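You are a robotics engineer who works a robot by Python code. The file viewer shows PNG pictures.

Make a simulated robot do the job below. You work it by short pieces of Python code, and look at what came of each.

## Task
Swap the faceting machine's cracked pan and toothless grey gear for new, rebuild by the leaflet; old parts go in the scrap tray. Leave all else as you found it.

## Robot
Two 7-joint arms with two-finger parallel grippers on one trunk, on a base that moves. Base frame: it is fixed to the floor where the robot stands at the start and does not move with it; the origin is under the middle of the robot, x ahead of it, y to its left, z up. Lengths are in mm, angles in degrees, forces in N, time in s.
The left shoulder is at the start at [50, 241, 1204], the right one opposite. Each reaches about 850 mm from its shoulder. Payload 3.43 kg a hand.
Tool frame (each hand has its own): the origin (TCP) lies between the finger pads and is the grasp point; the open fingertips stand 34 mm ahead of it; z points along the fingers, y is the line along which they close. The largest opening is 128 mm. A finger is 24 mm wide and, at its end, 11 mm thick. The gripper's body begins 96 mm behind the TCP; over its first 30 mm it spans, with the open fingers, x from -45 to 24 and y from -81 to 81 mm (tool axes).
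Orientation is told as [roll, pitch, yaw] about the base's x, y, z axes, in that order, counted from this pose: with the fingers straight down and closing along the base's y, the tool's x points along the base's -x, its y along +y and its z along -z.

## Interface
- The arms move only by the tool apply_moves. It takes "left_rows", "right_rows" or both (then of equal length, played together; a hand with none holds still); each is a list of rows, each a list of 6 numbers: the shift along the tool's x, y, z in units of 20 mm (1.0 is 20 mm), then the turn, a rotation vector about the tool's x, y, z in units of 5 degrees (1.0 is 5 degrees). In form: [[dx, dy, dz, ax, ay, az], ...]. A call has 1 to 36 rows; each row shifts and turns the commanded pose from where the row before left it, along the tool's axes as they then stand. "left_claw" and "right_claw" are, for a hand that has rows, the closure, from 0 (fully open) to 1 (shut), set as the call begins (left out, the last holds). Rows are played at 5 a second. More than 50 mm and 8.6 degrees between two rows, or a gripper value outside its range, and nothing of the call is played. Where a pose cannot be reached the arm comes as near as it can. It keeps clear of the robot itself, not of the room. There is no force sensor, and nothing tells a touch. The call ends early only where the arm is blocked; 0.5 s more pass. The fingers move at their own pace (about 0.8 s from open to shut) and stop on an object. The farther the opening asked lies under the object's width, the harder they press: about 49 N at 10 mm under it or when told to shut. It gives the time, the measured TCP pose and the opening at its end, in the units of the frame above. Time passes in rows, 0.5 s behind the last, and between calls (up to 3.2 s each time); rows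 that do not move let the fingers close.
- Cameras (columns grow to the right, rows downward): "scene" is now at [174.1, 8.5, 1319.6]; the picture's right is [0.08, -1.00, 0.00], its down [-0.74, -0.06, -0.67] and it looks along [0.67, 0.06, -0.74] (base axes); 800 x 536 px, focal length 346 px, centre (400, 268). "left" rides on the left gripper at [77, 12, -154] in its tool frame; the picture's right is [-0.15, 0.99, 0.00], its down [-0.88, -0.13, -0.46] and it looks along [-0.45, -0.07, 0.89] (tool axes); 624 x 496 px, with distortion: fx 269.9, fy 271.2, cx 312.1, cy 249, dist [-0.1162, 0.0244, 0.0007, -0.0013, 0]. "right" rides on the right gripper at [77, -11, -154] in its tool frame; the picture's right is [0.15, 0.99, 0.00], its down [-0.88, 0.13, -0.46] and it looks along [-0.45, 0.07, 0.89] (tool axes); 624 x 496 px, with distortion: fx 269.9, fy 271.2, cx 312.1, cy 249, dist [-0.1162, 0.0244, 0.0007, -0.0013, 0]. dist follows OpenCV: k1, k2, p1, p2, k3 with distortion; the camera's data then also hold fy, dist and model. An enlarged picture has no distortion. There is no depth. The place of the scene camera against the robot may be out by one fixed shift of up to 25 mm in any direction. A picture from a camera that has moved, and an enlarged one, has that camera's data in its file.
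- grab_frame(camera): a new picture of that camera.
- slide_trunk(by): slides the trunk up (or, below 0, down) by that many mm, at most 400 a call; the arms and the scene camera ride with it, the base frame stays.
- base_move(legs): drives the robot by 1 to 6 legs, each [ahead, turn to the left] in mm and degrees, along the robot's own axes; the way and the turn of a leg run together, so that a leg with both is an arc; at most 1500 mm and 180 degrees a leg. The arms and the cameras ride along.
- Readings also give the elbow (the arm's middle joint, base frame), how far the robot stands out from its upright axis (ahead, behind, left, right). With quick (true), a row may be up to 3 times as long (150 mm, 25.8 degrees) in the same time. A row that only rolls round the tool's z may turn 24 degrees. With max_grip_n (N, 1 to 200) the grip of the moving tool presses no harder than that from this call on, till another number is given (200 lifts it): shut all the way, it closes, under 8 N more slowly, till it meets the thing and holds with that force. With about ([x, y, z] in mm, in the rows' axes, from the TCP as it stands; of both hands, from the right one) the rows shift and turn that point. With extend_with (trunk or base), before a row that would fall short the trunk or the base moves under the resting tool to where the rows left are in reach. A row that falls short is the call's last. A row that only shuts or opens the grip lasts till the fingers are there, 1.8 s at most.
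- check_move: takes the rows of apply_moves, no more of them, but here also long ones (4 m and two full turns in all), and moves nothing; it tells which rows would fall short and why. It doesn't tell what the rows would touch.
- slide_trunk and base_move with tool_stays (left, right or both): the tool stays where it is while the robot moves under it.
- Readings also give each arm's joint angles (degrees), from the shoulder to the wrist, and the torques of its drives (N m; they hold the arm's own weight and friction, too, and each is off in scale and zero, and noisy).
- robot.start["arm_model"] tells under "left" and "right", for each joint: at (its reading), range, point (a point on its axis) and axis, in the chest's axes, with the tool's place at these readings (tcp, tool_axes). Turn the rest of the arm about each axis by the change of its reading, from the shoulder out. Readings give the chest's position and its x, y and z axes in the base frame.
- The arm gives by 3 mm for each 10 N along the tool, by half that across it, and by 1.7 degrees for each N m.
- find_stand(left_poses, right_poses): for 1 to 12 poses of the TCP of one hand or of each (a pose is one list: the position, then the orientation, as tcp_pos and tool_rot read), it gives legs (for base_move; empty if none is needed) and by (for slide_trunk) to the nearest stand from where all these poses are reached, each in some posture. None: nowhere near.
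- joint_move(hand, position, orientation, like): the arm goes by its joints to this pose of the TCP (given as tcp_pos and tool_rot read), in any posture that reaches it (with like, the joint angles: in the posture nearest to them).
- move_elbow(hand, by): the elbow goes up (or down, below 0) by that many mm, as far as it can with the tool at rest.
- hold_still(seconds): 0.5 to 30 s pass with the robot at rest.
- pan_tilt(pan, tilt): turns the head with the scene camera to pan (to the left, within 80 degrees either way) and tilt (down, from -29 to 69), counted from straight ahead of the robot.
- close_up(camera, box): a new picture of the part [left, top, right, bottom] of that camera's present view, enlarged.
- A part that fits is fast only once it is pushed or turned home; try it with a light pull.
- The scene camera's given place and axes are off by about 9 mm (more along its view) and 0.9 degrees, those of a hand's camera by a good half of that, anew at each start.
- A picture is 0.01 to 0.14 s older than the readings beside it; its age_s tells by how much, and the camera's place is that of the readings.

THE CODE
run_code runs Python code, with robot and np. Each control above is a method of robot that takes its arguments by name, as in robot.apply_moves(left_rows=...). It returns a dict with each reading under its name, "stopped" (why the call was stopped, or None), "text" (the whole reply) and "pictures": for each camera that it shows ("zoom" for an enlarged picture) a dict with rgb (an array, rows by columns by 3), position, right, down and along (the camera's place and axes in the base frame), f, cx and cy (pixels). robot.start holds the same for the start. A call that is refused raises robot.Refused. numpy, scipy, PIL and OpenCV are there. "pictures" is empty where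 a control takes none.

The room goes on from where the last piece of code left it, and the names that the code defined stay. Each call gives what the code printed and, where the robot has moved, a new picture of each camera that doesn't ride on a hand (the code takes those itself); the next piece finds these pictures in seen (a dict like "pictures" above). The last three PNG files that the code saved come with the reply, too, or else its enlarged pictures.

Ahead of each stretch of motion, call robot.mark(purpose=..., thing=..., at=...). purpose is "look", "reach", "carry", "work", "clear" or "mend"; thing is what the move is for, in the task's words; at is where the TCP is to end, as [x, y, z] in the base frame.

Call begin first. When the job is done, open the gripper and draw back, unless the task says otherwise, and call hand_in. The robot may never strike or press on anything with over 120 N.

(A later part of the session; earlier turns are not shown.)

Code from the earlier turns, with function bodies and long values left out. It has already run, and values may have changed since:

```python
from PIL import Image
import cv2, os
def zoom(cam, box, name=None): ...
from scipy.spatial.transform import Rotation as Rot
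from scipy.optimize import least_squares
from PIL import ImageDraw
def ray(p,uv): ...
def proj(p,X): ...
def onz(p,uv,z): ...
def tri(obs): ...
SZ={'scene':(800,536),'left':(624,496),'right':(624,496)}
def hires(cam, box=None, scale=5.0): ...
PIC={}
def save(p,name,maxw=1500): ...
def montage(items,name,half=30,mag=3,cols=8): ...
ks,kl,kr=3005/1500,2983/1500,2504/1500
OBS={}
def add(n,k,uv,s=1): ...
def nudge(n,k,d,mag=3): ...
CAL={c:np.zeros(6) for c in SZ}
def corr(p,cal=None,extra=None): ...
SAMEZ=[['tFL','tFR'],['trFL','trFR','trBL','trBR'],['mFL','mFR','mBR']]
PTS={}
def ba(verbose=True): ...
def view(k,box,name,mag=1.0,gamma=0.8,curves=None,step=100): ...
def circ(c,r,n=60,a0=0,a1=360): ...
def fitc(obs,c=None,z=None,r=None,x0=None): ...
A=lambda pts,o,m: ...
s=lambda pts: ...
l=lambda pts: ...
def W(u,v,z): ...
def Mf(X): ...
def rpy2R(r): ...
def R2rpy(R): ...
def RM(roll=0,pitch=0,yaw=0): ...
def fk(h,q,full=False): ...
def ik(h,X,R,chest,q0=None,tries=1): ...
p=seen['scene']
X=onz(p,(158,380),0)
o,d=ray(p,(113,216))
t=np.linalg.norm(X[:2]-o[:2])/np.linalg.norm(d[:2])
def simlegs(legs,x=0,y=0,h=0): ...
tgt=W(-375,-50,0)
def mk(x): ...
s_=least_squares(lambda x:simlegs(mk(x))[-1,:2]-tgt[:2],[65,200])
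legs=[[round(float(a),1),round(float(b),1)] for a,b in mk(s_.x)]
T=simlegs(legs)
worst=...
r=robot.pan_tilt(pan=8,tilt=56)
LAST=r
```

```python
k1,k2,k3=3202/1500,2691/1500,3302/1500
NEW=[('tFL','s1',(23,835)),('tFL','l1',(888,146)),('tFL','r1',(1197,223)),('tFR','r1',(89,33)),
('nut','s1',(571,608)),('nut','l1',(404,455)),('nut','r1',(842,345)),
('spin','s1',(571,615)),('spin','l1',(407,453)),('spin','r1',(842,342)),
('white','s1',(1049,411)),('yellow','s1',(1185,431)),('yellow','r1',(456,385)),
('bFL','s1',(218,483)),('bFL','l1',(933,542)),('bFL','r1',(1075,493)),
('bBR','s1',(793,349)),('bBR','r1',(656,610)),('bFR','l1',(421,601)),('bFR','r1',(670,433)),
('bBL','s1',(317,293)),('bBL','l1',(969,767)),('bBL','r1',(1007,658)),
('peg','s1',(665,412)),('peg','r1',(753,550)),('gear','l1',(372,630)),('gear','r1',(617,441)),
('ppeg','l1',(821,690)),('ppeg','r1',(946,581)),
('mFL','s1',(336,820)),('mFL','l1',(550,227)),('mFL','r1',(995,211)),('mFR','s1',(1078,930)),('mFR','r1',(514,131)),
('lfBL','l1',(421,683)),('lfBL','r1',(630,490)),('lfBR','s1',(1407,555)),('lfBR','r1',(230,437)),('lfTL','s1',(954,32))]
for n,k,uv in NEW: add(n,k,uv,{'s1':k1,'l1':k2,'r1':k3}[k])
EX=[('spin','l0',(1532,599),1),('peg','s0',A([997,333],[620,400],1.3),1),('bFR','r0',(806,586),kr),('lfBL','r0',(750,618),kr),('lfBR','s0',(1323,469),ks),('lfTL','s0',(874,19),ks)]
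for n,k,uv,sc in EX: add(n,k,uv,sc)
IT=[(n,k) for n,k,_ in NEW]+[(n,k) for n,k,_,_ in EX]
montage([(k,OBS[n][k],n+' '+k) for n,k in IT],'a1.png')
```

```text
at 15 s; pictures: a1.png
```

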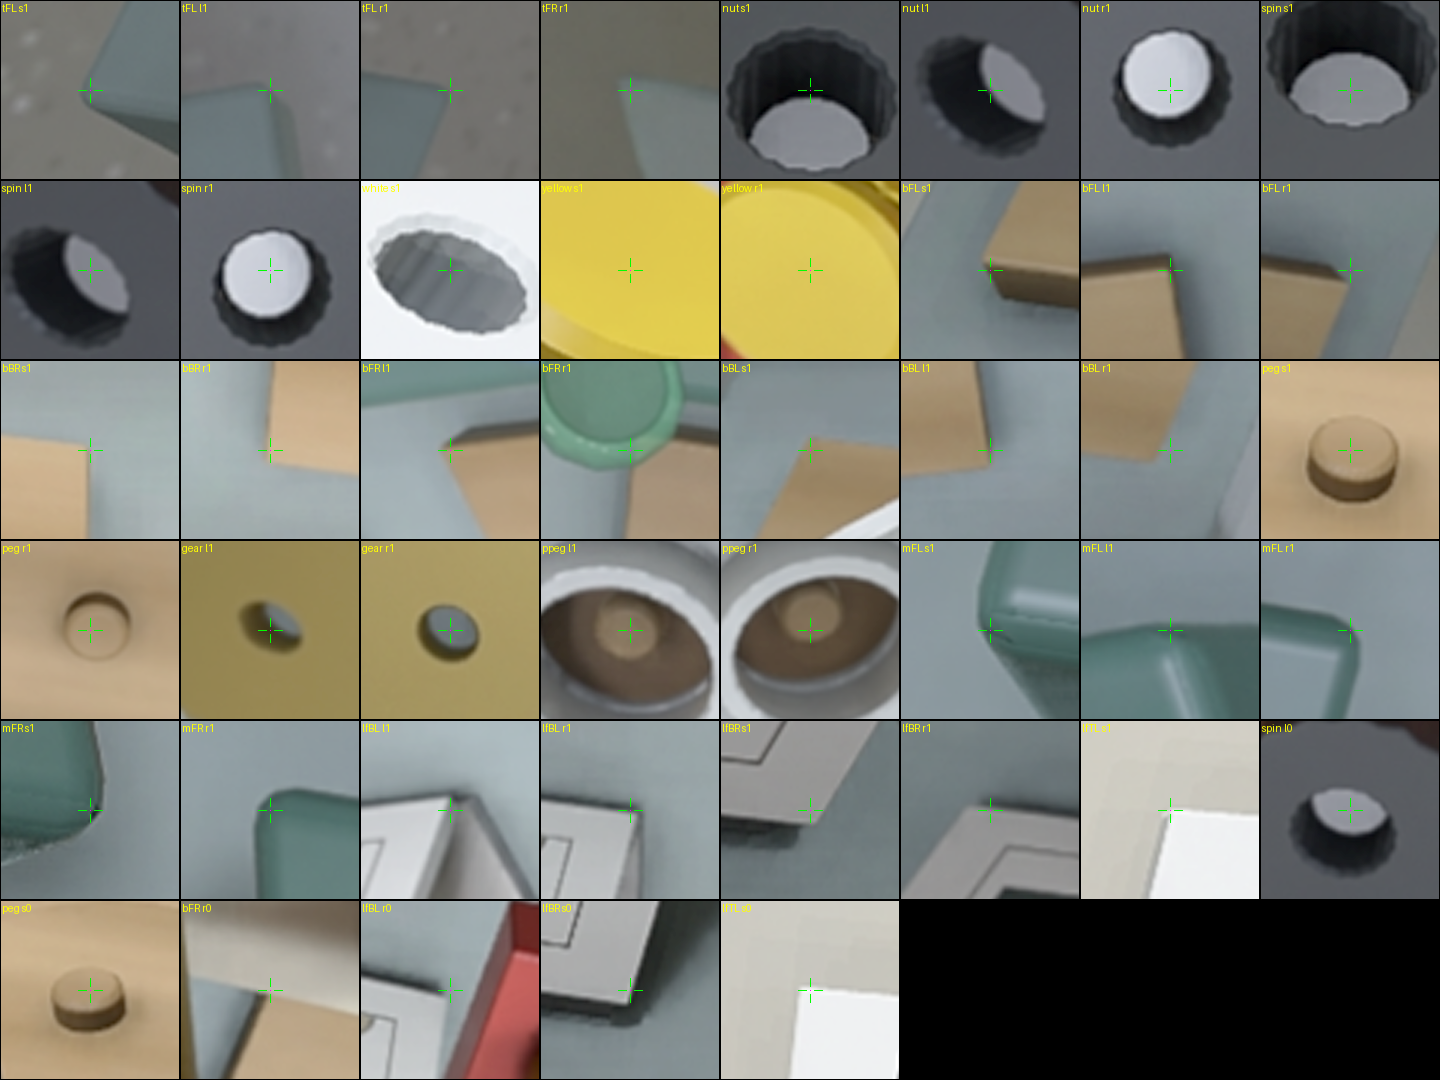

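```python
for n,k,d in [('tFL','s1',(-8,5)),('tFL','l1',(5,-6)),('tFL','r1',(1,-5)),('tFR','r1',(-10,-12)),('nut','s1',(1,8)),('nut','l1',(-9,7)),('nut','r1',(2,-1)),('white','s1',(-1,2)),
('bFL','s1',(-5,-7)),('bFL','l1',(0,-2)),('bFL','r1',(-3,11)),('bBR','s1',(-2,-5)),('bBR','r1',(-3,13)),('bBL','s1',(-2,-13)),('bBL','l1',(-2,17)),('bBL','r1',(-15,13)),
('peg','s1',(3,-2)),('peg','r1',(7,1)),('peg','s0',(-2,0)),('gear','l1',(0,-2)),('gear','r1',(-2,3)),('ppeg','l1',(-2,1)),('ppeg','r1',(0,-14)),
('lfBL','l1',(2,-13)),('lfBL','r1',(11,2)),('lfBL','r0',(-1,6)),('lfBR','s1',(5,14)),('lfBR','r1',(-20,-3)),('lfBR','s0',(-2,13)),('lfTL','s0',(-10,-3)),('mFL','s1',(-5,-10)),('mFR','s1',(5,-5)),('mFR','r1',(-8,-7))]: nudge(n,k,d)
del OBS['spin'],OBS['bFR'],OBS['yellow']['s1'],OBS['yellow']['r1']
SAMEZ.append(['bFL','bBR','bBL'])
SOFT={'mFL':3,'mFR':3,'mBR':3,'speed':3,'tFL':2,'tFR':2,'trFL':2,'trFR':2,'trBL':2,'trBR':2}
PIC['s0']['hd']=0.; PIC['s0b']['hd']=0.; PIC['s1']['hd']=-7.4
SH=np.zeros(3); EXT={}
def corr(p,cal=None,extra=None,sh=None):
    c=(cal or CAL)[p['cam']]
    e=extra if extra is not None else EXT.get(p.get('key'))
    R=np.stack([p['right'],p['down'],p['along']],1)
    u,s,vt=np.linalg.svd(R); R=u@vt
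    pos=np.array(p['position'])+R@c[:3]; R2=R@Rot.from_rotvec(np.radians(c[3:])).as_matrix()
    if p['cam']=='scene': pos=pos+Rot.from_euler('z',p.get('hd',-7.4),degrees=True).apply(SH if sh is None else sh)
    if e is not None: pos=pos+e[:3]; R2=Rot.from_rotvec(np.radians(e[3:])).as_matrix()@R2
    q=dict(p); q['position']=pos; q['right'],q['down'],q['along']=R2.T
    return q
for k in PIC: PIC[k]['key']=k
CIR={}   # name -> dict(x=[cx,cy,z,r], obs={key:Nx2})
def raysz(p,uv,z):
    d=p['along']+np.outer((uv[:,0]-p['cx'])/p['f'],p['right'])+np.outer((uv[:,1]-p['cy'])/p['f'],p['down'])
    t=(z-p['position'][2])/d[:,2]; return p['position']+d*t[:,None],t
EXTRA_RES=[]
def ba(verbose=True,keys=None):
    global SH
    names=[n for n in OBS if len(OBS[n])>1]; cn=[n for n in CIR if CIR[n]['obs']]
    keys=sorted({k for n in names for k in OBS[n]}|{k for n in cn for k in CIR[n]['obs']})
    X0=np.array([tri([(corr(PIC[k]),uv) for k,uv in OBS[n].items()])[0] for n in names])
    cams=list(SZ); a=21; b=a+6*len(keys); c_=b+3*len(names)
    def res(x):
        cal={c:x[6*i:6*i+6] for i,c in enumerate(cams)}; sh=x[18:21]; E=x[a:b].reshape(-1,6); X=x[b:c_].reshape(-1,3); C=x[c_:].reshape(-1,4)
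        P={k:corr(PIC[k],cal,E[i],sh) for i,k in enumerate(keys)}; r=[]
        for n,Xn in zip(names,X):
            for k,uv in OBS[n].items(): r.append((proj(P[k],Xn)[0]-uv)/(1.0*SOFT.get(n,1)))
        for n,Cn in zip(cn,C):
            for k,uv in CIR[n]['obs'].items():
                Y,t=raysz(P[k],uv,Cn[2]); r.append((np.linalg.norm(Y[:,:2]-Cn[:2],axis=1)-Cn[3])/np.maximum(t/P[k]['f'],0.15)/1.0*min(1,np.sqrt(8/len(uv))))
        for g in SAMEZ:
            z=np.array([X[names.index(n),2] for n in g]); r.append((z-z.mean())/0.3)
        r.append(cal['scene']/[4.5,4.5,7,.55,.55,.55]); r.append(sh/12)
        for c in ('left','right'): r.append(cal[c]/[3,3,4,.32,.32,.32])
        for i,k in enumerate(keys): r.append(E[i]/PIC[k].get('sig',[.45,.45,.45,.08,.08,.08]))
        for f in EXTRA_RES: r.append(np.atleast_1d(f(cal,dict(zip(names,X)),dict(zip(cn,C)),P)))
        return np.concatenate(r)
    x0=np.r_[np.concatenate([CAL[c] for c in cams]),SH,np.concatenate([EXT.get(k,np.zeros(6)) for k in keys]),X0.ravel(),np.ravel([CIR[n]['x'] for n in cn])]
    s=least_squares(res,x0,loss='soft_l1',f_scale=1.5,x_scale='jac',max_nfev=40)
    sd=np.sqrt(np.diag(np.linalg.pinv(s.jac.T@s.jac)))
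    for i,c in enumerate(cams): CAL[c]=s.x[6*i:6*i+6].copy(); print(c,np.round(CAL[c],2).tolist(),np.round(sd[6*i:6*i+6],2).tolist())
    SH=s.x[18:21].copy(); print('shift',SH,'cost',round(s.cost,1),'n',len(s.fun))
    for i,k in enumerate(keys):
        EXT[k]=s.x[a+6*i:a+6*i+6].copy()
        if verbose: print(' ',k,np.round(EXT[k],2).tolist())
    for n,Xn,e in zip(names,s.x[b:c_].reshape(-1,3),sd[b:c_].reshape(-1,3)):
        PTS[n]=Xn
        if verbose: print(n,Mf(Xn),e,[round(float(np.linalg.norm(proj(corr(PIC[k]),Xn)[0]-uv)),1) for k,uv in OBS[n].items()])
    for n,Cn,e in zip(cn,s.x[c_:].reshape(-1,4),sd[c_:].reshape(-1,4)):
        CIR[n]['x']=Cn.copy(); print(n,Mf(Cn[:3]),round(Cn[3],2),e,{k:round(float(np.std(np.linalg.norm(raysz(corr(PIC[k]),uv,Cn[2])[0][:,:2]-Cn[:2],axis=1))),2) for k,uv in CIR[n]['obs'].items()})
ba()
```

```text
scene [-2.67, 1.78, 17.13, -0.43, 0.6, -0.59] [4.69, 3.82, 6.38, 0.15, 0.12, 0.12]
left [-3.05, 1.6, -7.34, -0.28, -0.2, -0.14] [2.89, 2.43, 5.1, 0.17, 0.12, 0.13]
right [3.09, -1.21, 6.73, 0.12, 0.06, -0.11] [2.7, 2.31, 5.06, 0.16, 0.11, 0.13]
shift [ 5.8  9.5 -3.4] cost 19.3 n 211
  l0 [-0.16, 0.01, 0.26, -0.05, 0.03, 0.03]
  l1 [0.15, -0.08, -0.18, 0.02, -0.05, -0.02]
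  r0 [-0.17, -0.19, -0.15, -0.01, 0.08, -0.02]
  r1 [0.2, 0.23, 0.08, 0.0, -0.07, 0.03]
  s0 [0.24, 0.17, 0.05, -0.01, -0.0, 0.0]
  s1 [-0.26, -0.12, -0.06, -0.0, 0.01, -0.0]
tFL [-129.4  308.2  797. ] [3.4 3.2 4.6] [0.9, 1.1, 0.7, 1.0, 1.1, 2.4]
tFR [-127.9 -627.8  796.9] [3.4 3.1 4.6] [0.4, 0.8, 0.9, 0.9]
speed [ -69.4 -205.6  886.6] [3.3 2.7 4.7] [1.0, 2.3, 2.4]
nut [ -2.2  -1.1 926.6] [3.1 2.7 4.5] [0.7, 0.4, 0.3, 0.4, 0.5]
white [  23.5 -175.4 1070.8] [2.9 2.6 4.5] [0.1, 0.1, 0.1]
yellow [  23.5 -225.2 1070.1] [3.1 2.6 4.6] [0.5, 0.7]
bFL [144.1 292.  805.4] [3.3 3.  4.7] [0.7, 0.4, 0.6, 0.8, 0.4]
trFL [-108.2 -361.7  826.6] [3.2 2.8 4.6] [1.2, 0.8, 1.0]
trFR [-107.6 -566.5  826.6] [3.3 3.  4.6] [0.4, 0.7, 0.1]
trBL [ 172.7 -361.3  826.6] [3.5 2.8 4.6] [0.6, 0.7]
trBR [ 173.5 -565.9  826.6] [3.5 3.1 4.6] [0.4, 0.5]
mFL [-110.1  105.8  866.4] [3.3 2.9 4.5] [1.9, 3.5, 2.0, 1.6, 2.4, 2.2]
mFR [-109.  -267.9  866.4] [3.2 2.8 4.5] [0.9, 2.5, 2.4, 0.5, 1.5]
mBR [ 104.5 -267.7  866.4] [3.5 2.8 4.5] [0.3, 0.4]
bBR [ 370.4 -149.7  805.4] [3.4 2.8 4.7] [0.3, 0.3]
bBL [378.6 287.8 805.5] [3.5 3.  4.7] [0.5, 0.5, 0.5]
peg [255.5 -43.4 823.4] [3.2 2.7 4.8] [0.3, 0.4, 0.1]
gear [ 158.  -201.3  802.9] [3.2 2.7 4.9] [0.2, 0.2]
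ppeg [259.7 175.4 824. ] [3.2 2.9 4.8] [0.3, 0.3]
lfBL [ 213.1 -184.1  802.4] [3.1 2.7 4.8] [0.5, 0.3, 0.1]
lfBR [ 213.7 -602.9  802.8] [3.3 3.  4.8] [0.2, 0.2, 0.2]
lfTL [ 362.6 -184.2 1061.7] [3.1 2.6 4.8] [0.0, 0.0]
at 15 s; pictures: none, as the robot has not moved
```

```python
PIC['l1']['tool']=(np.array(LAST['left_tcp_pos']),rpy2R(LAST['left_tool_rot'])); PIC['r1']['tool']=(np.array(LAST['right_tcp_pos']),rpy2R(LAST['right_tool_rot']))
ims=[]
for k in ('l1','r1'):
    T,R=PIC[k]['tool']; row=[]
    print(k,'cam in tool',R.T@(PIC[k]['position']-T),(R.T@np.stack([PIC[k][a] for a in ('right','down','along')],1)).T.round(4).tolist())
    for sg in (-1,1):
        C=np.array([[x,sg*64,z] for z in (34,24,14,4,-6) for x in (-12,0,12)]+[[x,sg*75,34] for x in (-12,12)])@R.T+T
        c=proj(corr(PIC[k]),np.array([0,sg*64,15])@R.T+T)[0]
        row.append(np.array(view(k,[c[0]-170,c[1]-170,c[0]+170,c[1]+170],None,2,0.5,[C],50))[:678,:678])
    ims.append(np.hstack(row))
Image.fromarray(np.vstack(ims)).save('a1.png')
```

```text
l1 cam in tool [  78.1   10.5 -154.2] [[-0.1443, 0.9895, 0.0028], [-0.8824, -0.1274, -0.453], [-0.4479, -0.0679, 0.8915]]
r1 cam in tool [  79.2  -12.9 -153.1] [[0.1462, 0.9892, 0.0007], [-0.8826, 0.1308, -0.4516], [-0.4469, 0.0654, 0.8922]]
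at 15 s; pictures: a1.png
```

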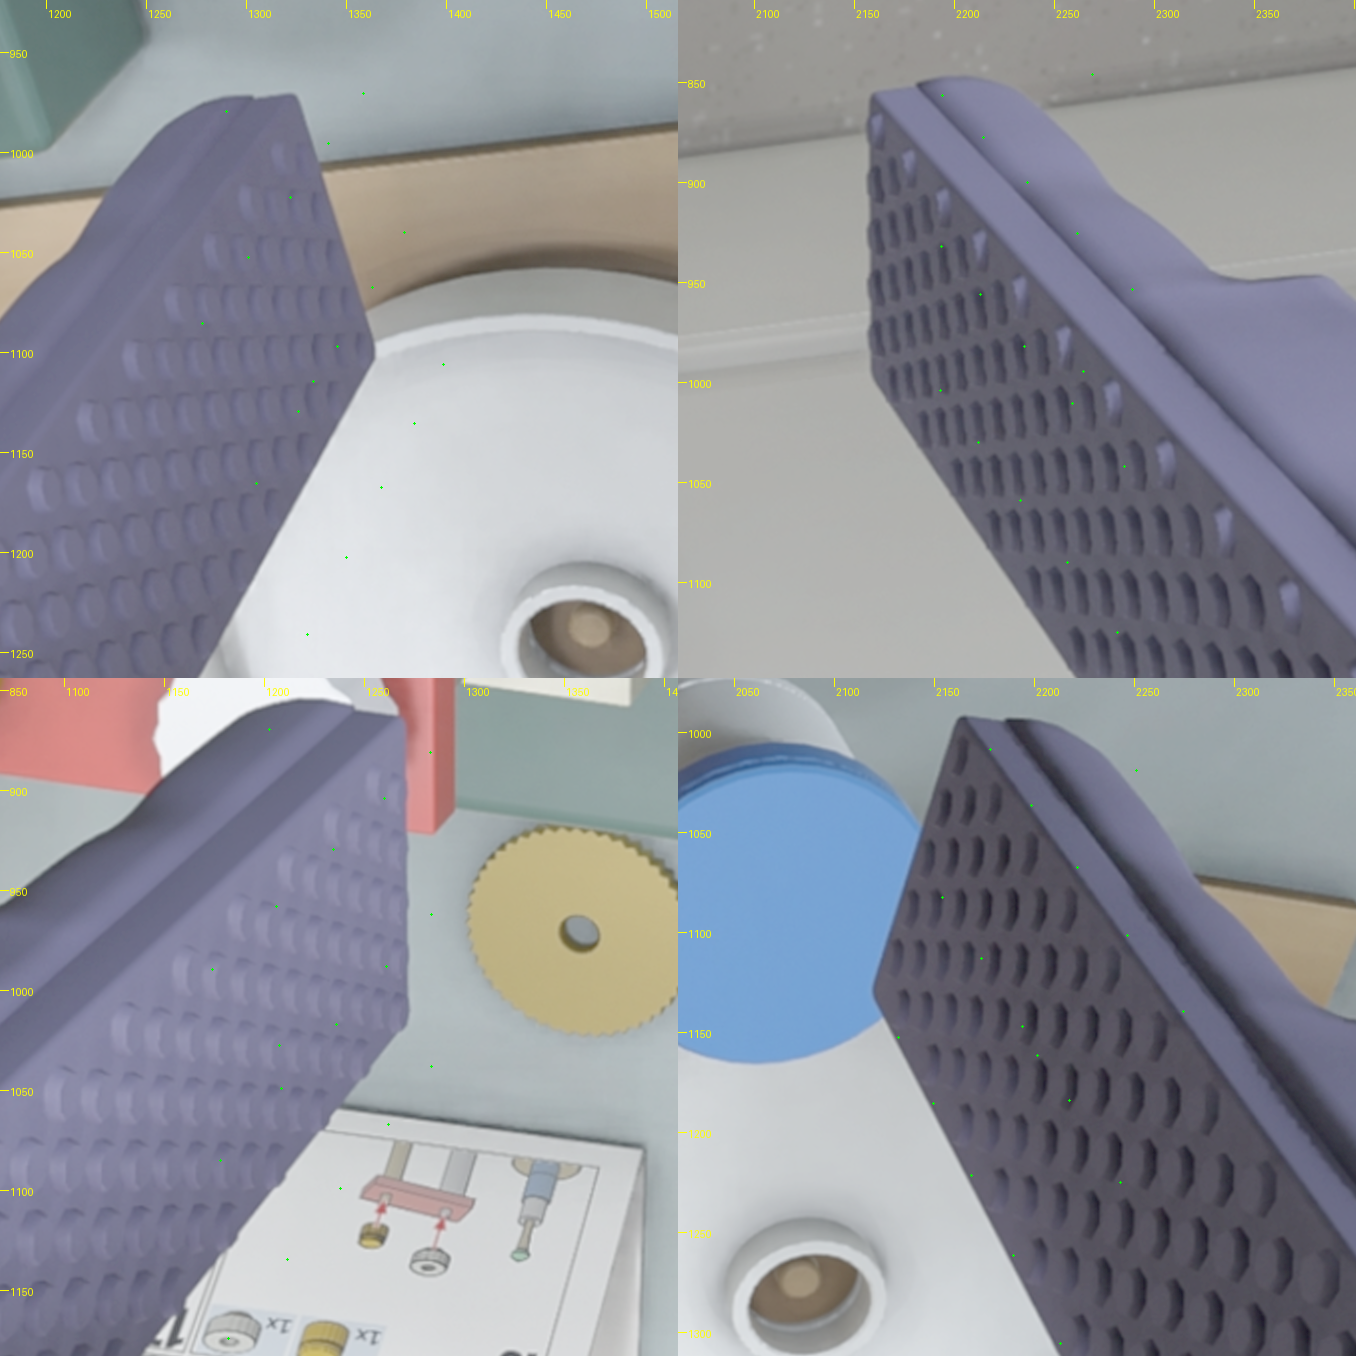

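```python
def nomcam(h):
    sg=1 if h=='left' else -1
    R=np.array([[-0.1465*sg,0.9892,0.0],[-0.8819,-0.1302*sg,-0.4535],[-0.4485,-0.0665*sg,0.8913]]).T
    u,s,vt=np.linalg.svd(R); return np.array([77.4,11.4*sg,-154.0]),u@vt
def toolcam(p,cal=None):
    """the picture's camera, told in its hand's tool frame"""
    t,R=nomcam(p['cam']); c=(cal or CAL)[p['cam']]
    q=dict(p); q['position']=t+R@c[:3]; q['right'],q['down'],q['along']=(R@Rot.from_rotvec(np.radians(c[3:])).as_matrix()).T; return q
FO={'l1':[((1,-1),(1325.5,971.5)),((-1,-1),(1364.5,1101.5)),((1,1),(2158.5,856)),((-1,1),(2159,998))],
    'r1':[((1,-1),(1270,863)),((-1,-1),(1272.5,1017)),((1,1),(2164,992)),((-1,1),(2119.5,1130))]}
for k in FO:
    def res(x):
        cal={PIC[k]['cam']:x[:6]}; q=toolcam(PIC[k],cal)
        r=[(proj(q,[sx*x[6],sy*64,34])[0]-uv)/1.5 for (sx,sy),uv in FO[k]]
        return np.r_[np.ravel(r),(x[3:6]-CAL[PIC[k]['cam']][3:])/0.15]
    s_=least_squares(res,np.r_[CAL[PIC[k]['cam']],12]); print(k,np.round(s_.x,2).tolist(),s_.fun)
def edges(k,C,r,a0=0,a1=360,n=72,win=6,minc=12):
    """edge points near the projection of a horizontal circle"""
    p=corr(PIC[k]); im=PIC[k]['rgb'].astype(np.float32)
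    X=circ(C,r,n,a0,a1); uv=proj(p,X); t=np.radians(np.linspace(a0,a1,n,endpoint=False))
    tg=proj(p,X+0.1*np.stack([-np.sin(t),np.cos(t),0*t],1))-uv; nr=np.stack([tg[:,1],-tg[:,0]],1); nr/=np.linalg.norm(nr,axis=1)[:,None]
    s=np.arange(-win,win+.01,0.25); out=[]
    from scipy.ndimage import gaussian_filter1d as gf
    for a,m in zip(uv,nr):
        tt=np.array([-m[1],m[0]]); prof=0
        for o in (-2,-1,0,1,2):
            Pp=(a+np.outer(s,m)+o*tt).astype(np.float32); prof=prof+cv2.remap(im,Pp[None,:,0],Pp[None,:,1],cv2.INTER_LINEAR)[0]/5
        g=np.linalg.norm(gf(prof,3,axis=0,order=1,mode='nearest'),axis=1)*4; i=int(np.argmax(g))
        if 2<i<len(s)-3 and g[i]>minc/2: out.append(a+s[i]*m)
    return np.array(out).reshape(-1,2)
def clean(k,uv,z,tol=0.35):
    p=corr(PIC[k]); Y=raysz(p,uv,z)[0][:,:2]; best=None; rs=np.random.RandomState(0)
    for it in range(300):
        i=rs.choice(len(Y),3,replace=False); A_=np.c_[2*Y[i],np.ones(3)]
        try: a=np.linalg.solve(A_,(Y[i]**2).sum(1))
        except: continue
        ok=np.abs(np.linalg.norm(Y-a[:2],axis=1)-np.sqrt(a[2]+a[0]**2+a[1]**2))<tol
        if best is None or ok.sum()>best.sum(): best=ok
    return uv[best]
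def addcirc(n,keys,C=None,r=None,tol=0.35,**kw):
    if C is None: C,r=CIR[n]['x'][:3],CIR[n]['x'][3]
    CIR.setdefault(n,dict(x=np.r_[C,r],obs={}))
    for k in keys:
        e=edges(k,C,r,**kw)
        if len(e)>8: e=clean(k,e,C[2],tol); CIR[n]['obs'][k]=e; print(n,k,len(e),end='; ')
    print()
c0=PTS['nut'].copy()
c0[2]=906; addcirc('lap',['s0','l0','s1','l1','r1'],c0,75.1,win=12)
def showc(k,names,box,name,mag=1):
    im=view(k,box,None,mag,curves=[circ(CIR[n]['x'][:3],CIR[n]['x'][3],40) for n in names]); d=ImageDraw.Draw(im)
    for n in names:
        for a in (CIR[n]['obs'].get(k,np.zeros((0,2)))-box[:2])*mag: d.ellipse([a[0]-1,a[1]-1,a[0]+1,a[1]+1],fill=(255,0,255))
    if name: im.save(name)
    return im
ba(False)
showc('s1',['lap'],[780,700,1900,1800],'a1.png')
```

```text
l1 [0.93, 1.72, -7.29, -0.28, -0.2, -0.18, 11.49] [-0.4 -0.   0.4  0.1 -0.1  0.1  0.1 -0.2  0.   0.  -0.3]
r1 [3.84, -0.46, 6.33, 0.11, 0.06, -0.11, 11.61] [ 0.4  0.5 -0.4 -0.5 -0.3 -0.6  0.3  0.6 -0.1  0.1 -0. ]
lap s0 53; lap l0 71; lap s1 72; lap l1 71; lap r1 71; 
scene [-2.72, 2.09, 16.73, -0.4, 0.62, -0.58] [4.7, 3.8, 6.14, 0.12, 0.11, 0.12]
left [-3.11, 1.7, -7.41, -0.3, -0.22, -0.13] [2.89, 2.43, 5.06, 0.13, 0.1, 0.12]
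right [3.12, -1.37, 6.59, 0.08, 0.04, -0.1] [2.69, 2.3, 5.01, 0.13, 0.1, 0.13]
shift [ 6.2  9.4 -3.5] cost 21.9 n 549
lap [ -2.1  -1.2 904. ] 75.4 [3.  2.7 4.5 0.2] {'s0': 0.13, 'l0': 0.09, 's1': 0.06, 'l1': 0.16, 'r1': 0.08}
at 15 s; pictures: a1.png
```

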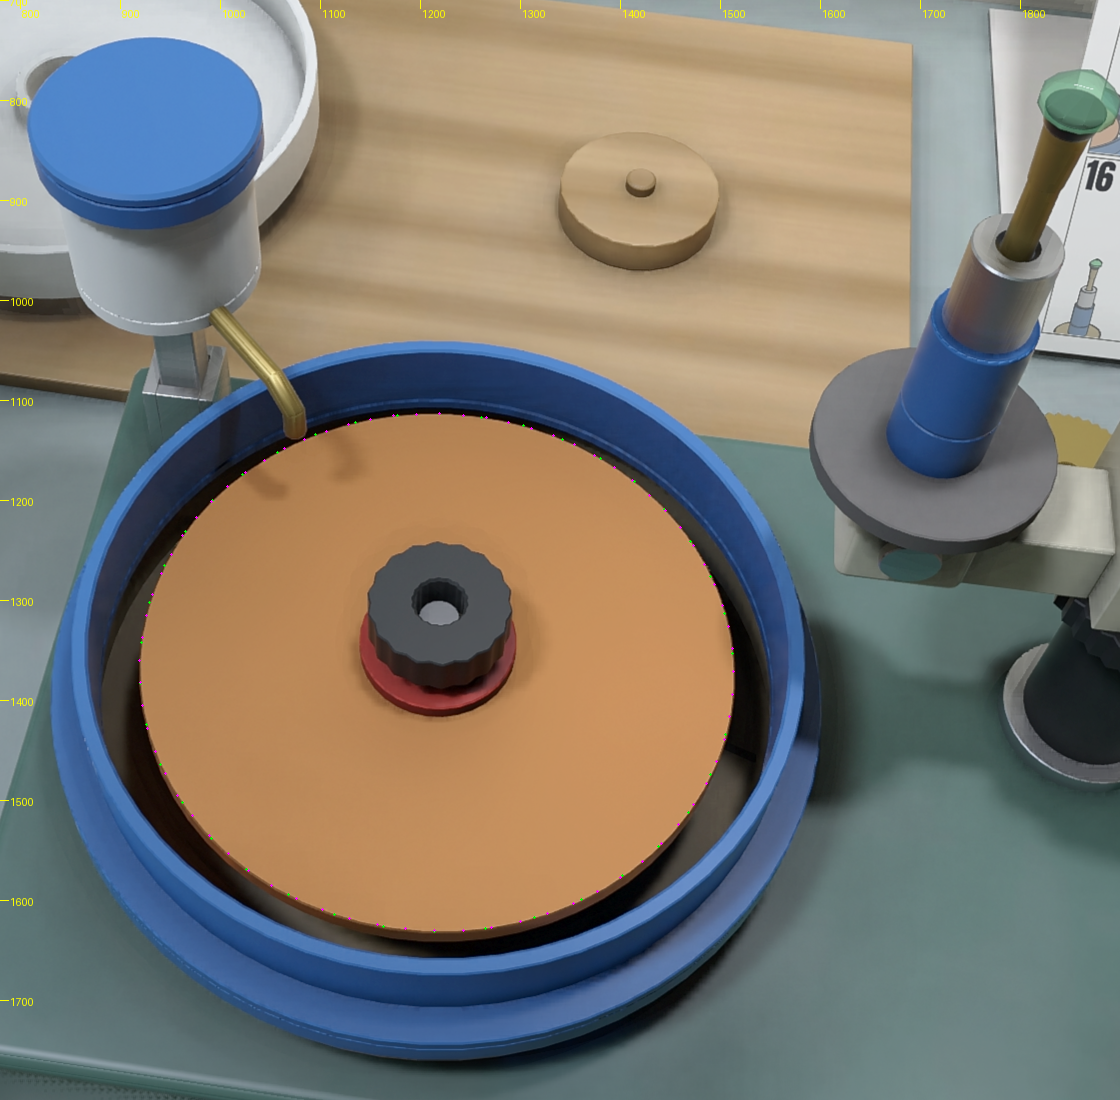

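```python
FW={'l1':128.0,'r1':128.0}
def fres(cal,X,C,P):
    return np.ravel([(proj(toolcam(PIC[k],cal),[sx*11.55,sy*FW[k]/2,34])[0]-uv)/2.5 for k in FO for (sx,sy),uv in FO[k]])
EXTRA_RES[:]=[fres]
for k in PIC: PIC[k]['sig']=[.7,.7,.7,.09,.09,.09]
ba(False)
c0=CIR['lap']['x'][:3].copy()
def P3(k,uv,z): return onz(corr(PIC[k]),uv,z)
B=lambda pts:('s1',np.array(pts,float)+[780,700])
D2=lambda pts:('l1',np.array(pts,float)*k2); D3=lambda pts:('r1',np.array(pts,float)*k3)
G={}
G['ringo']=fitc([B([(72,650),(440,341),(804,660),(440,973)]),D2([(253,385),(370,292),(565,480),(470,584)]),D3([(725,340),(960,335),(845,215),(845,449)])])
G['ringi']=fitc([B([(85,650),(440,351),(790,660),(440,958)]),s([(76,670),(520,386),(370,852),(803,545)]),l([(420,171),(94,430),(440,729),(753,460)])])
G['lid']=fitc([B([(30,125),(150,38),(260,115),(140,198)]),D2([(487,600),(530,568),(592,625),(552,656)]),D3([(902,495),(938,461),(937,529)]),s([(101,120),(250,47),(336,85),(200,164)])],x0=1000)
G['ogear']=fitc([B([(810,435),(1057,460),(950,541),(910,349)]),s([(726,405),(961,385),(835,462),(900,324)]),D3([(653,373),(728,377),(690,337)])],x0=970)
G['chuck']=fitc([B([(972,242),(1063,253),(1020,280),(1005,213)]),s([(751,153),(835,147),(795,171)]),D3([(663,402),(691,403),(677,416)])],x0=1040)
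G['npan']=fitc([s([(137,245),(490,63),(687,170),(370,354),(600,285)]),D2([(929,700),(830,788),(810,601),(720,735)]),D3([(863,590),(950,654)])],x0=840)
G['ngear']=fitc([D2([(341,620),(406,640),(383,655),(365,603)]),D3([(592,439),(642,443),(619,464),(615,419)])],x0=800)
for n in G: print(n,Mf(G[n][0]),G[n][1:])
```

```text
scene [-2.15, 0.02, 14.29, -0.42, 0.62, -0.58] [4.57, 3.82, 6.58, 0.12, 0.1, 0.1]
left [0.84, 1.66, -7.43, -0.3, -0.2, -0.13] [0.46, 0.53, 0.58, 0.13, 0.1, 0.09]
right [4.0, -0.48, 6.43, 0.1, 0.03, -0.1] [0.43, 0.51, 0.52, 0.14, 0.1, 0.09]
shift [ 6.  11.9 -6.7] cost 23.8 n 565
lap [ -1.1   1.3 902.3] 75.7 [0.9 0.6 1.2 0.2] {'s0': 0.13, 'l0': 0.09, 's1': 0.06, 'l1': 0.16, 'r1': 0.09}
ringo [ -1.1   1.6 915.8] (90.91, 0.59)
ringi [ -0.9   1.4 915.3] (87.14, 0.46)
lid [ 85.   87.3 991.3] (28.44, 0.57)
ogear [  24.5 -105.5  979.2] (26.81, 0.49)
chuck [  24.3 -105.2 1041.8] (8.64, 0.18)
npan [260.9 178.4 841.6] (94.9, 0.88)
ngear [ 160.6 -199.7  799.8] (25.95, 0.48)
at 15 s; pictures: none, as the robot has not moved
```

```python
addcirc('ringo',['s0','l0','s1','l1','r1'],G['ringo'][0],90.9,win=5)
addcirc('ringi',['s0','l0','s1','l1','r1'],G['ringi'][0],87.1,win=5)
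addcirc('lid',['s0','s1','l1','r1'],G['lid'][0],28.4,win=7,tol=0.25)
addcirc('ogear',['s0','s1','r0','r1','l1'],G['ogear'][0],26.8,win=7,tol=0.25)
addcirc('chuck',['s0','s1','r0','r1'],G['chuck'][0],8.64,win=6,tol=0.2)
addcirc('npan',['s0','s1','l1','r1'],G['npan'][0],94.9,win=6)
ba(True)
showc('s1',['ringo','ringi','lid','ogear','chuck','npan'],[540,560,1950,1800],'a1.png',0.9)
```

```text
ringo s0 63; ringo l0 65; ringo s1 71; ringo l1 68; ringo r1 67; 
ringi s0 65; ringi l0 68; ringi s1 69; ringi l1 70; ringi r1 60; 
lid s0 46; lid s1 67; lid l1 61; lid r1 53; 
ogear s0 59; ogear s1 58; ogear r0 48; ogear r1 54; ogear l1 48; 
chuck s0 40; chuck s1 50; chuck r0 47; chuck r1 65; 
npan s0 57; npan s1 62; npan l1 58; npan r1 44; 
scene [-2.08, -0.38, 14.93, -0.39, 0.65, -0.59] [4.55, 3.75, 6.2, 0.08, 0.09, 0.09]
left [0.94, 1.56, -7.5, -0.33, -0.22, -0.15] [0.41, 0.39, 0.56, 0.09, 0.09, 0.09]
right [4.15, -0.73, 6.46, 0.03, -0.01, -0.13] [0.38, 0.39, 0.5, 0.1, 0.09, 0.09]
shift [ 5.7 11.9 -6.4] cost 47.7 n 2148
  l0 [-0.41, -0.91, 0.28, -0.08, 0.01, -0.0]
  l1 [0.39, -0.17, 0.13, -0.01, -0.04, -0.03]
  r0 [-0.52, -0.09, -0.23, 0.02, 0.09, -0.0]
  r1 [0.48, 1.62, -0.16, 0.01, -0.07, 0.03]
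  s0 [0.33, -0.14, 0.18, -0.01, 0.01, -0.01]
  s1 [-0.28, 0.21, -0.2, -0.0, 0.0, 0.01]
tFL [-128.3  311.1  795.6] [0.8 0.9 1.4] [1.6, 0.7, 0.8, 1.4, 2.0, 2.1]
tFR [-126.9 -627.8  795.5] [1.2 1.6 1.5] [0.3, 0.7, 0.7, 1.2]
speed [ -68.3 -204.1  885.7] [1.3 1.  1.9] [0.9, 2.0, 2.7]
nut [ -0.8   1.1 925.8] [0.7 0.6 1. ] [0.4, 0.9, 0.4, 0.4, 0.4]
white [  24.9 -173.7 1070.4] [0.7 0.7 0.8] [0.3, 0.6, 0.2]
yellow [  24.2 -223.9 1070.2] [1.2 0.8 1.2] [0.5, 0.7]
bFL [146.2 294.9 804. ] [1.1 0.9 1.4] [1.1, 0.2, 0.6, 1.2, 0.4]
trFL [-107.3 -360.7  825.8] [1.  1.  1.5] [1.1, 0.6, 0.9]
trFR [-106.8 -566.1  825.8] [1.2 1.5 1.5] [0.3, 0.7, 0.2]
trBL [ 174.5 -360.4  825.8] [1.7 1.3 1.6] [0.4, 0.6]
trBR [ 175.4 -565.8  825.8] [1.7 1.8 1.5] [0.5, 0.6]
mFL [-109.   108.2  865.3] [0.8 0.8 1.3] [2.2, 3.5, 1.6, 1.4, 2.9, 2.1]
mFR [-107.9 -266.5  865.3] [0.9 0.9 1.3] [0.8, 2.2, 2.0, 0.6, 1.3]
mBR [ 106.5 -266.5  865.3] [1.7 1.2 1.3] [0.3, 0.4]
bBR [ 373.7 -148.2  804. ] [1.6 1.1 1.4] [0.3, 0.3]
bBL [381.7 290.9 804.1] [1.6 1.  1.4] [0.4, 0.5, 0.5]
peg [258.  -41.5 822.2] [1.4 0.9 1.5] [0.3, 0.3, 0.2]
gear [ 159.9 -199.7  802.3] [1.1 1.1 1.7] [0.3, 0.3]
ppeg [262.1 178.1 822.8] [1.3 0.9 1.6] [0.3, 0.4]
lfBL [ 215.1 -182.5  801.6] [1.1 1.  1.5] [0.6, 0.3, 0.2]
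lfBR [ 216.1 -603.1  801.6] [1.5 1.7 1.5] [0.1, 0.1, 0.1]
lfTL [ 365.5 -182.7 1061.4] [1.6 1.1 1. ] [0.1, 0.1]
lap [ -0.9   1.1 902.9] 75.64 [0.7 0.6 1.  0.1] {'s0': 0.11, 'l0': 0.08, 's1': 0.06, 'l1': 0.18, 'r1': 0.08}
ringo [ -0.9   1.1 916.6] 90.73 [0.7 0.6 1.  0.2] {'s0': 0.14, 'l0': 0.12, 's1': 0.12, 'l1': 0.11, 'r1': 0.16}
ringi [ -1.    1.  916.2] 86.84 [0.7 0.6 1.  0.2] {'s0': 0.1, 'l0': 0.12, 's1': 0.07, 'l1': 0.1, 'r1': 0.27}
lid [ 85.   87.  991.9] 28.43 [0.7 0.6 0.9 0.1] {'s0': 0.11, 's1': 0.08, 'l1': 0.07, 'r1': 0.08}
ogear [  24.3 -105.5  980.1] 26.9 [0.7 0.7 0.9 0.1] {'s0': 0.09, 's1': 0.08, 'r0': 0.08, 'r1': 0.09, 'l1': 0.13}
chuck [  24.4 -105.2 1042. ] 8.91 [0.6 0.6 0.8 0.1] {'s0': 0.07, 's1': 0.07, 'r0': 0.08, 'r1': 0.08}
npan [261.8 178.3 842.3] 94.91 [1.2 0.8 1.2 0.2] {'s0': 0.13, 's1': 0.12, 'l1': 0.11, 'r1': 0.09}
at 15 s; pictures: a1.png
```

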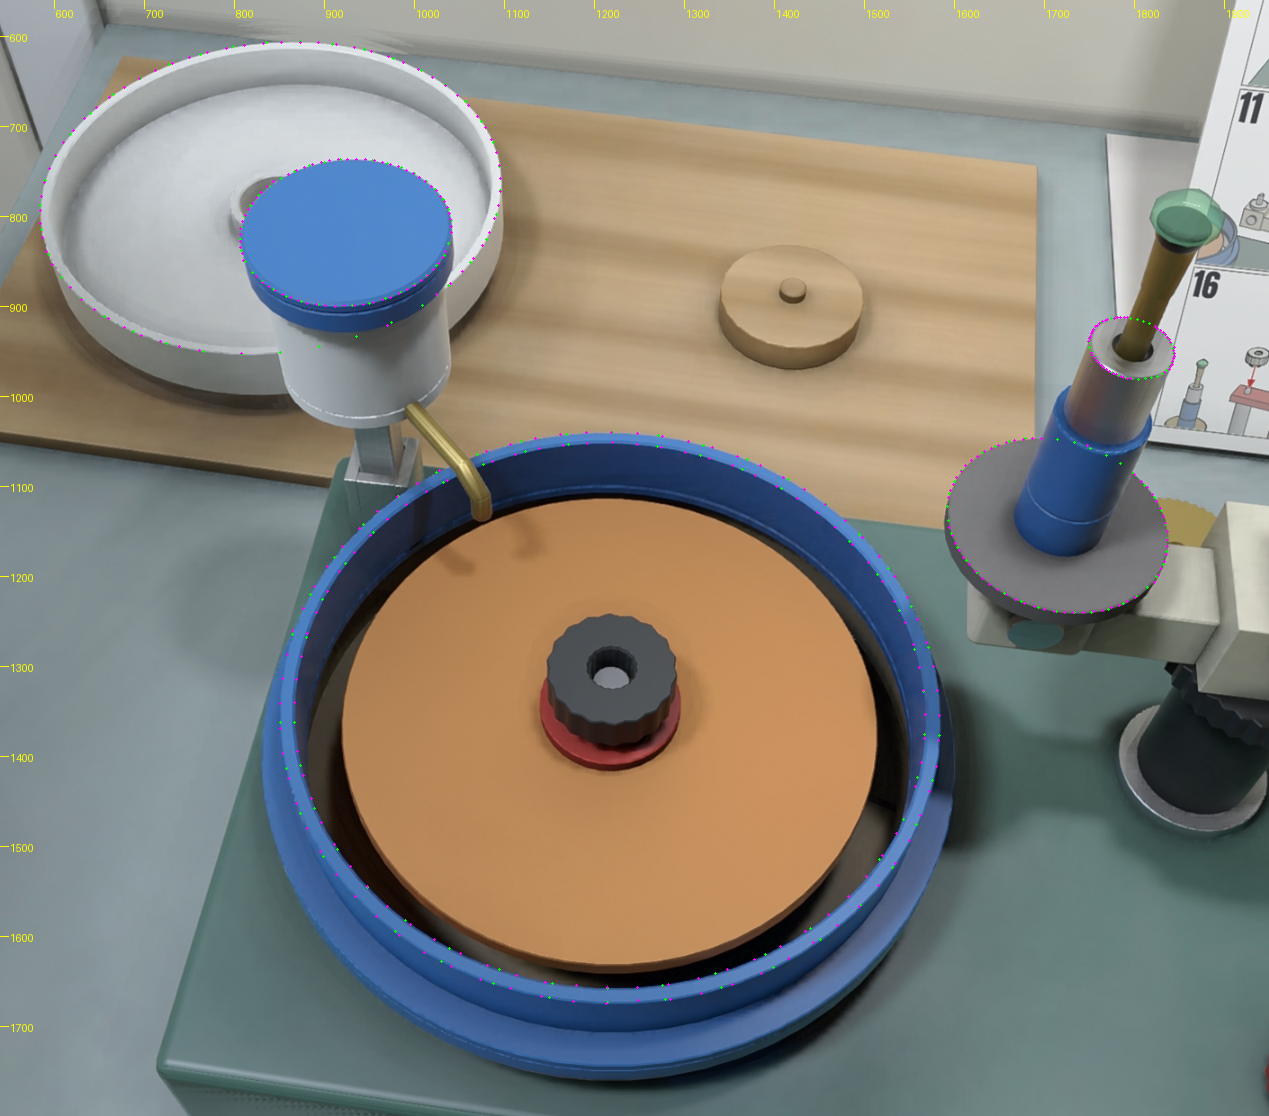

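```python
def multi(items,name,size=480,cols=3,gamma=0.75):
    """items: (key, centre3D, half size in mm, curves)"""
    ims=[]
    for it in items:
        k,C,hm=it[:3]; cv=it[3] if len(it)>3 else None
        p=corr(PIC[k]); c=proj(p,C)[0]; h=int(hm*p['f']/((np.array(C)-p['position'])@p['along']))
        box=[int(c[0])-h,int(c[1])-h,int(c[0])+h,int(c[1])+h]; m=size/(2*h)
        im=view(k,box,None,m,gamma,cv,50 if h<250 else 100).resize((size,size)); ImageDraw.Draw(im).text((size-30,size-14),k,fill=(255,255,0))
        ims.append(im); CROP[len(ims)-1]=(k,np.array(box[:2]),m,np.array([(len(ims)-1)%cols*size,(len(ims)-1)//cols*size]))
    out=Image.new('RGB',(size*min(cols,len(ims)),size*((len(ims)+cols-1)//cols)))
    for i,im in enumerate(ims): out.paste(im,((i%cols)*size,(i//cols)*size))
    out.save(name); CROP['n']=(len(ims),size,cols)
CROP={}
def mp(x,y):
    """montage pixel -> (key, picture pixel)"""
    n,size,cols=CROP['n']; k,o,m,off=CROP[int(y//size)*cols+int(x//size)]; return k,o+(np.array([x,y])-off)/m
def mtri(*pts): 
    X,e=tri([(corr(PIC[mp(*a)[0]]),mp(*a)[1]) for a in pts]); return Mf(X),e
def mz(a,z): k,uv=mp(*a); return Mf(onz(corr(PIC[k]),uv,z))
def mc(pts,**kw):
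    c,r,e=fitc([(mp(*a)[0],[mp(*a)[1]]) for a in pts],**kw); return Mf(c),r,e
Ct=W(75,77,935)
multi([(k,Ct,60) for k in ('s0','s1','l0','l1','r1','s0b')],'a1.png')
```

```text
at 15 s; pictures: a1.png
```

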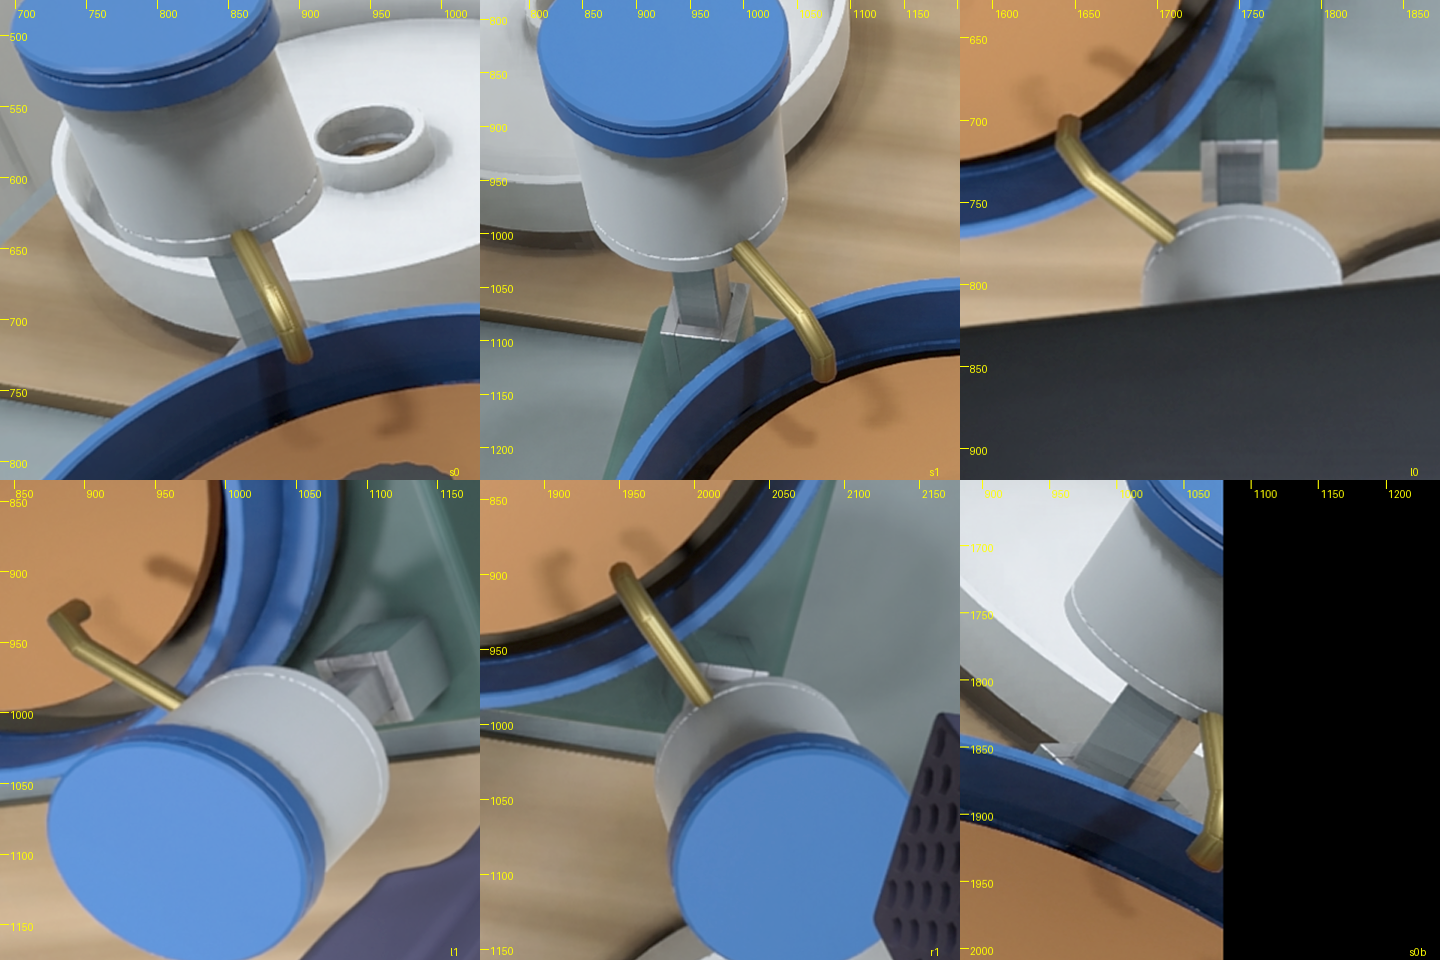

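```python
print('sock FL',mtri((661,333),(1277,140),(390,650),(769,674)),'FR',mtri((737,341),(1200,140),(315,662)))
print('sock BL',mz((413,718),897),mz((1279,202),897),'BR',mz((746,287),897),mz((1202,202),897))
print('post at socket',mz((1217,152),897),mz((1262,152),897),mz((676,324),897),mz((722,329),897))
print('noz tip',mtri((299,357),(824,374),(1069,122),(80,609),(621,570)),'bend',mtri((813,333),(1083,177),(77,652),(648,616)))
ct=CIR['lid']['x'][:2]
print('tank seam',mc([(170,242),(300,212),(670,259),(780,205),(1245,216),(1340,270),(270,678),(370,770),(765,683)],c=ct,x0=940))
print('tank bottom',mc([(170,257),(290,230),(670,271),(1245,204),(265,667),(385,760),(765,677)],c=ct,x0=940))
print('lid bottom',mc([(110,110),(230,80),(660,157),(760,118),(175,724),(322,830),(800,733)],c=ct,x0=980))
Ct=W(24,-105,1020)
multi([(k,Ct,80) for k in ('s0','s1','r0','l1','r1')]+[('l1',W(160,-200,800),45)],'a1.png')
```

```text
sock FL (array([ 75.4,  97.5, 893.5]), [0.2, 0.3, 0.3, 0.4]) FR (array([ 75.6,  76.6, 893.6]), [0.3, 0.4, 0.1])
sock BL [ 93.8  98.8 897. ] [ 93.3  97.7 897. ] BR [ 92.   77.2 897. ] [ 93.1  77.  897. ]
post at socket [ 76.5  81.2 897. ] [ 76.6  93.1 897. ] [ 76.5  93.  897. ] [ 76.8  80.5 897. ]
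noz tip (array([ 42.8,  45.1, 928.7]), [0.1, 0.2, 0.0, 0.3, 0.3]) bend (array([ 48.8,  49.3, 940.8]), [3.1, 1.2, 1.4, 2.2])
tank seam (array([ 85. ,  87. , 941.9]), 23.77, 1.18)
tank bottom (array([ 85. ,  87. , 938.4]), 24.26, 0.06)
lid bottom (array([ 85. ,  87. , 982.9]), 28.49, 0.47)
at 15 s; pictures: a1.png
```

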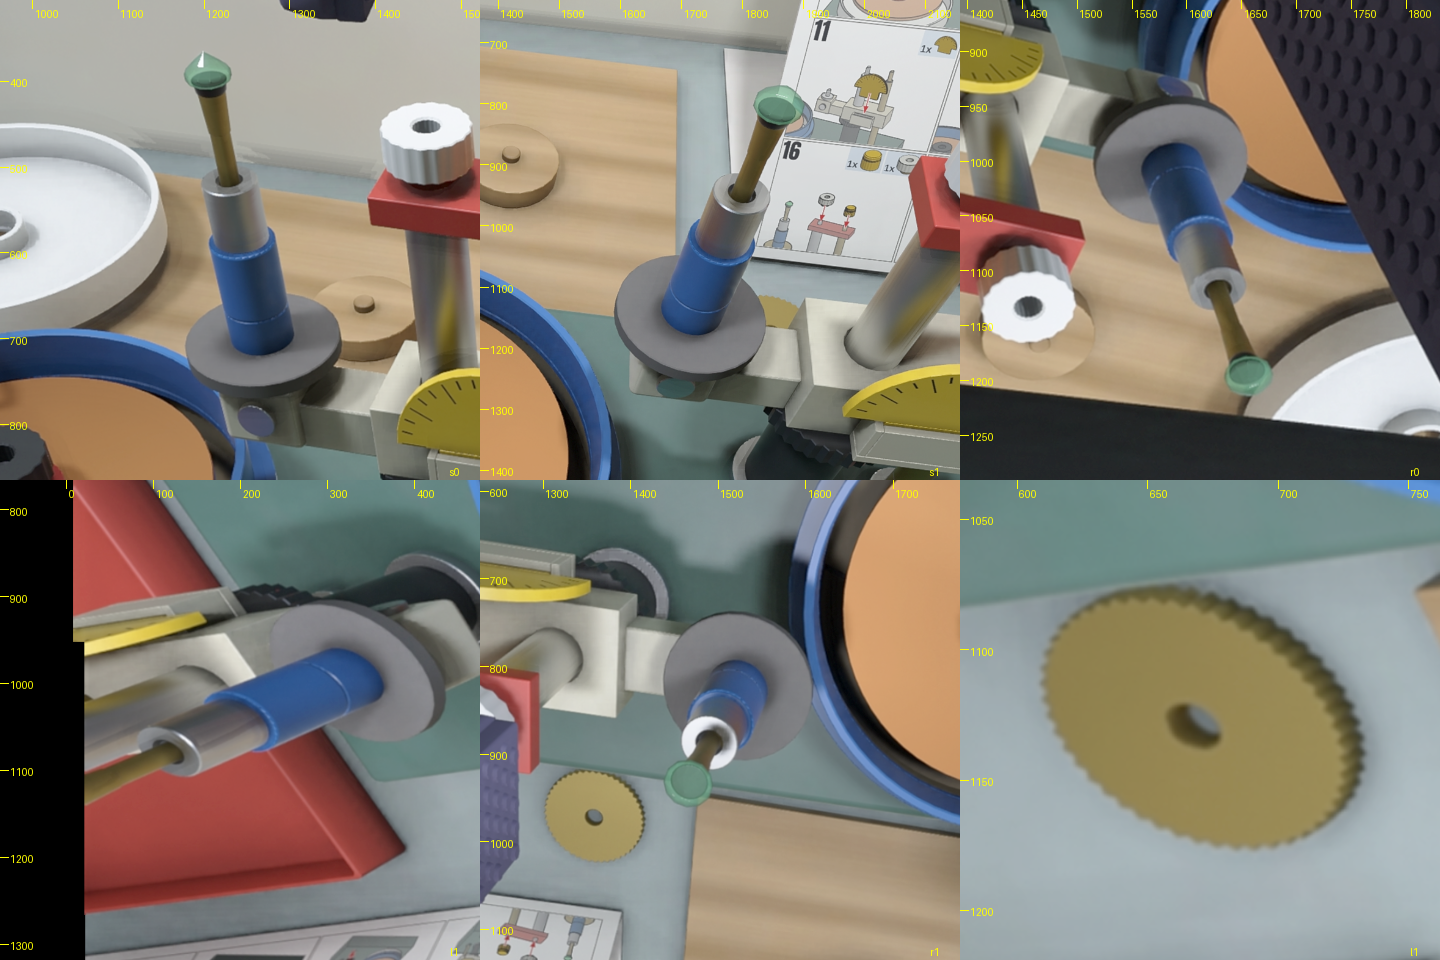

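```python
cc=CIR['ogear']['x'][:2]
print('stone tip',mtri((202,52),(783,88),(1251,385),(685,787)))
print('blue top',mc([(210,245),(245,260),(275,237),(720,265),(753,248),(1200,218),(265,748),(690,700)],c=cc,x0=1020))
print('blue bottom',mc([(262,353),(229,337),(292,332),(690,333),(663,310),(1172,142),(380,690),(340,649),(738,660)],c=cc,x0=980))
print('gear bottom',mc([(270,395),(700,382),(1170,96),(444,680),(330,602)],c=cc,x0=975))
print('head',mtri((631,390),(232,433)),'bar',mtri((369,196),(909,157+40),(1084,238),(540,678)))
print('ngear',mc([(1042,675),(1255,850),(1130,600),(1345,770),(545,812),(597,862),(644,820)],z=801.5))
print('ngear bottom',mc([(1365,750),(1190,588),(1310,665)],c=PTS['gear'][:2],x0=796))
print('hole',mc([(1166,720),(1222,738),(1190,703),(1200,749)],z=801.5))
Ct=W(262,178,830)
multi([(k,Ct,40) for k in ('s0','l1','r1')]+[(k,W(258,-41,815),45) for k in ('s0','s1','r1')],'a1.png')
```

```text
stone tip (array([  24.6, -105.1, 1083.9]), [1.1, 0.8, 1.5, 0.6])
blue top (array([  24.3, -105.5, 1019.6]), 10.68, 0.57)
blue bottom (array([  24.3, -105.5,  981.7]), 10.92, 0.38)
gear bottom (array([  24.3, -105.5,  974.8]), 26.47, 0.67)
head (array([ 11.6, -91.9, 943.9]), [0.2, 0.2]) bar (array([  13.7, -155.3, 1050.3]), [1.8, 7.5, 3.0, 4.6])
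ngear (array([ 160.2, -199.7,  801.5]), 26.54, 0.4)
ngear bottom (array([ 159.9, -199.7,  808. ]), 35.05, 0.14)
hole (array([ 160.2, -200.3,  801.5]), 4.94, 0.0)
at 15 s; pictures: a1.png
```

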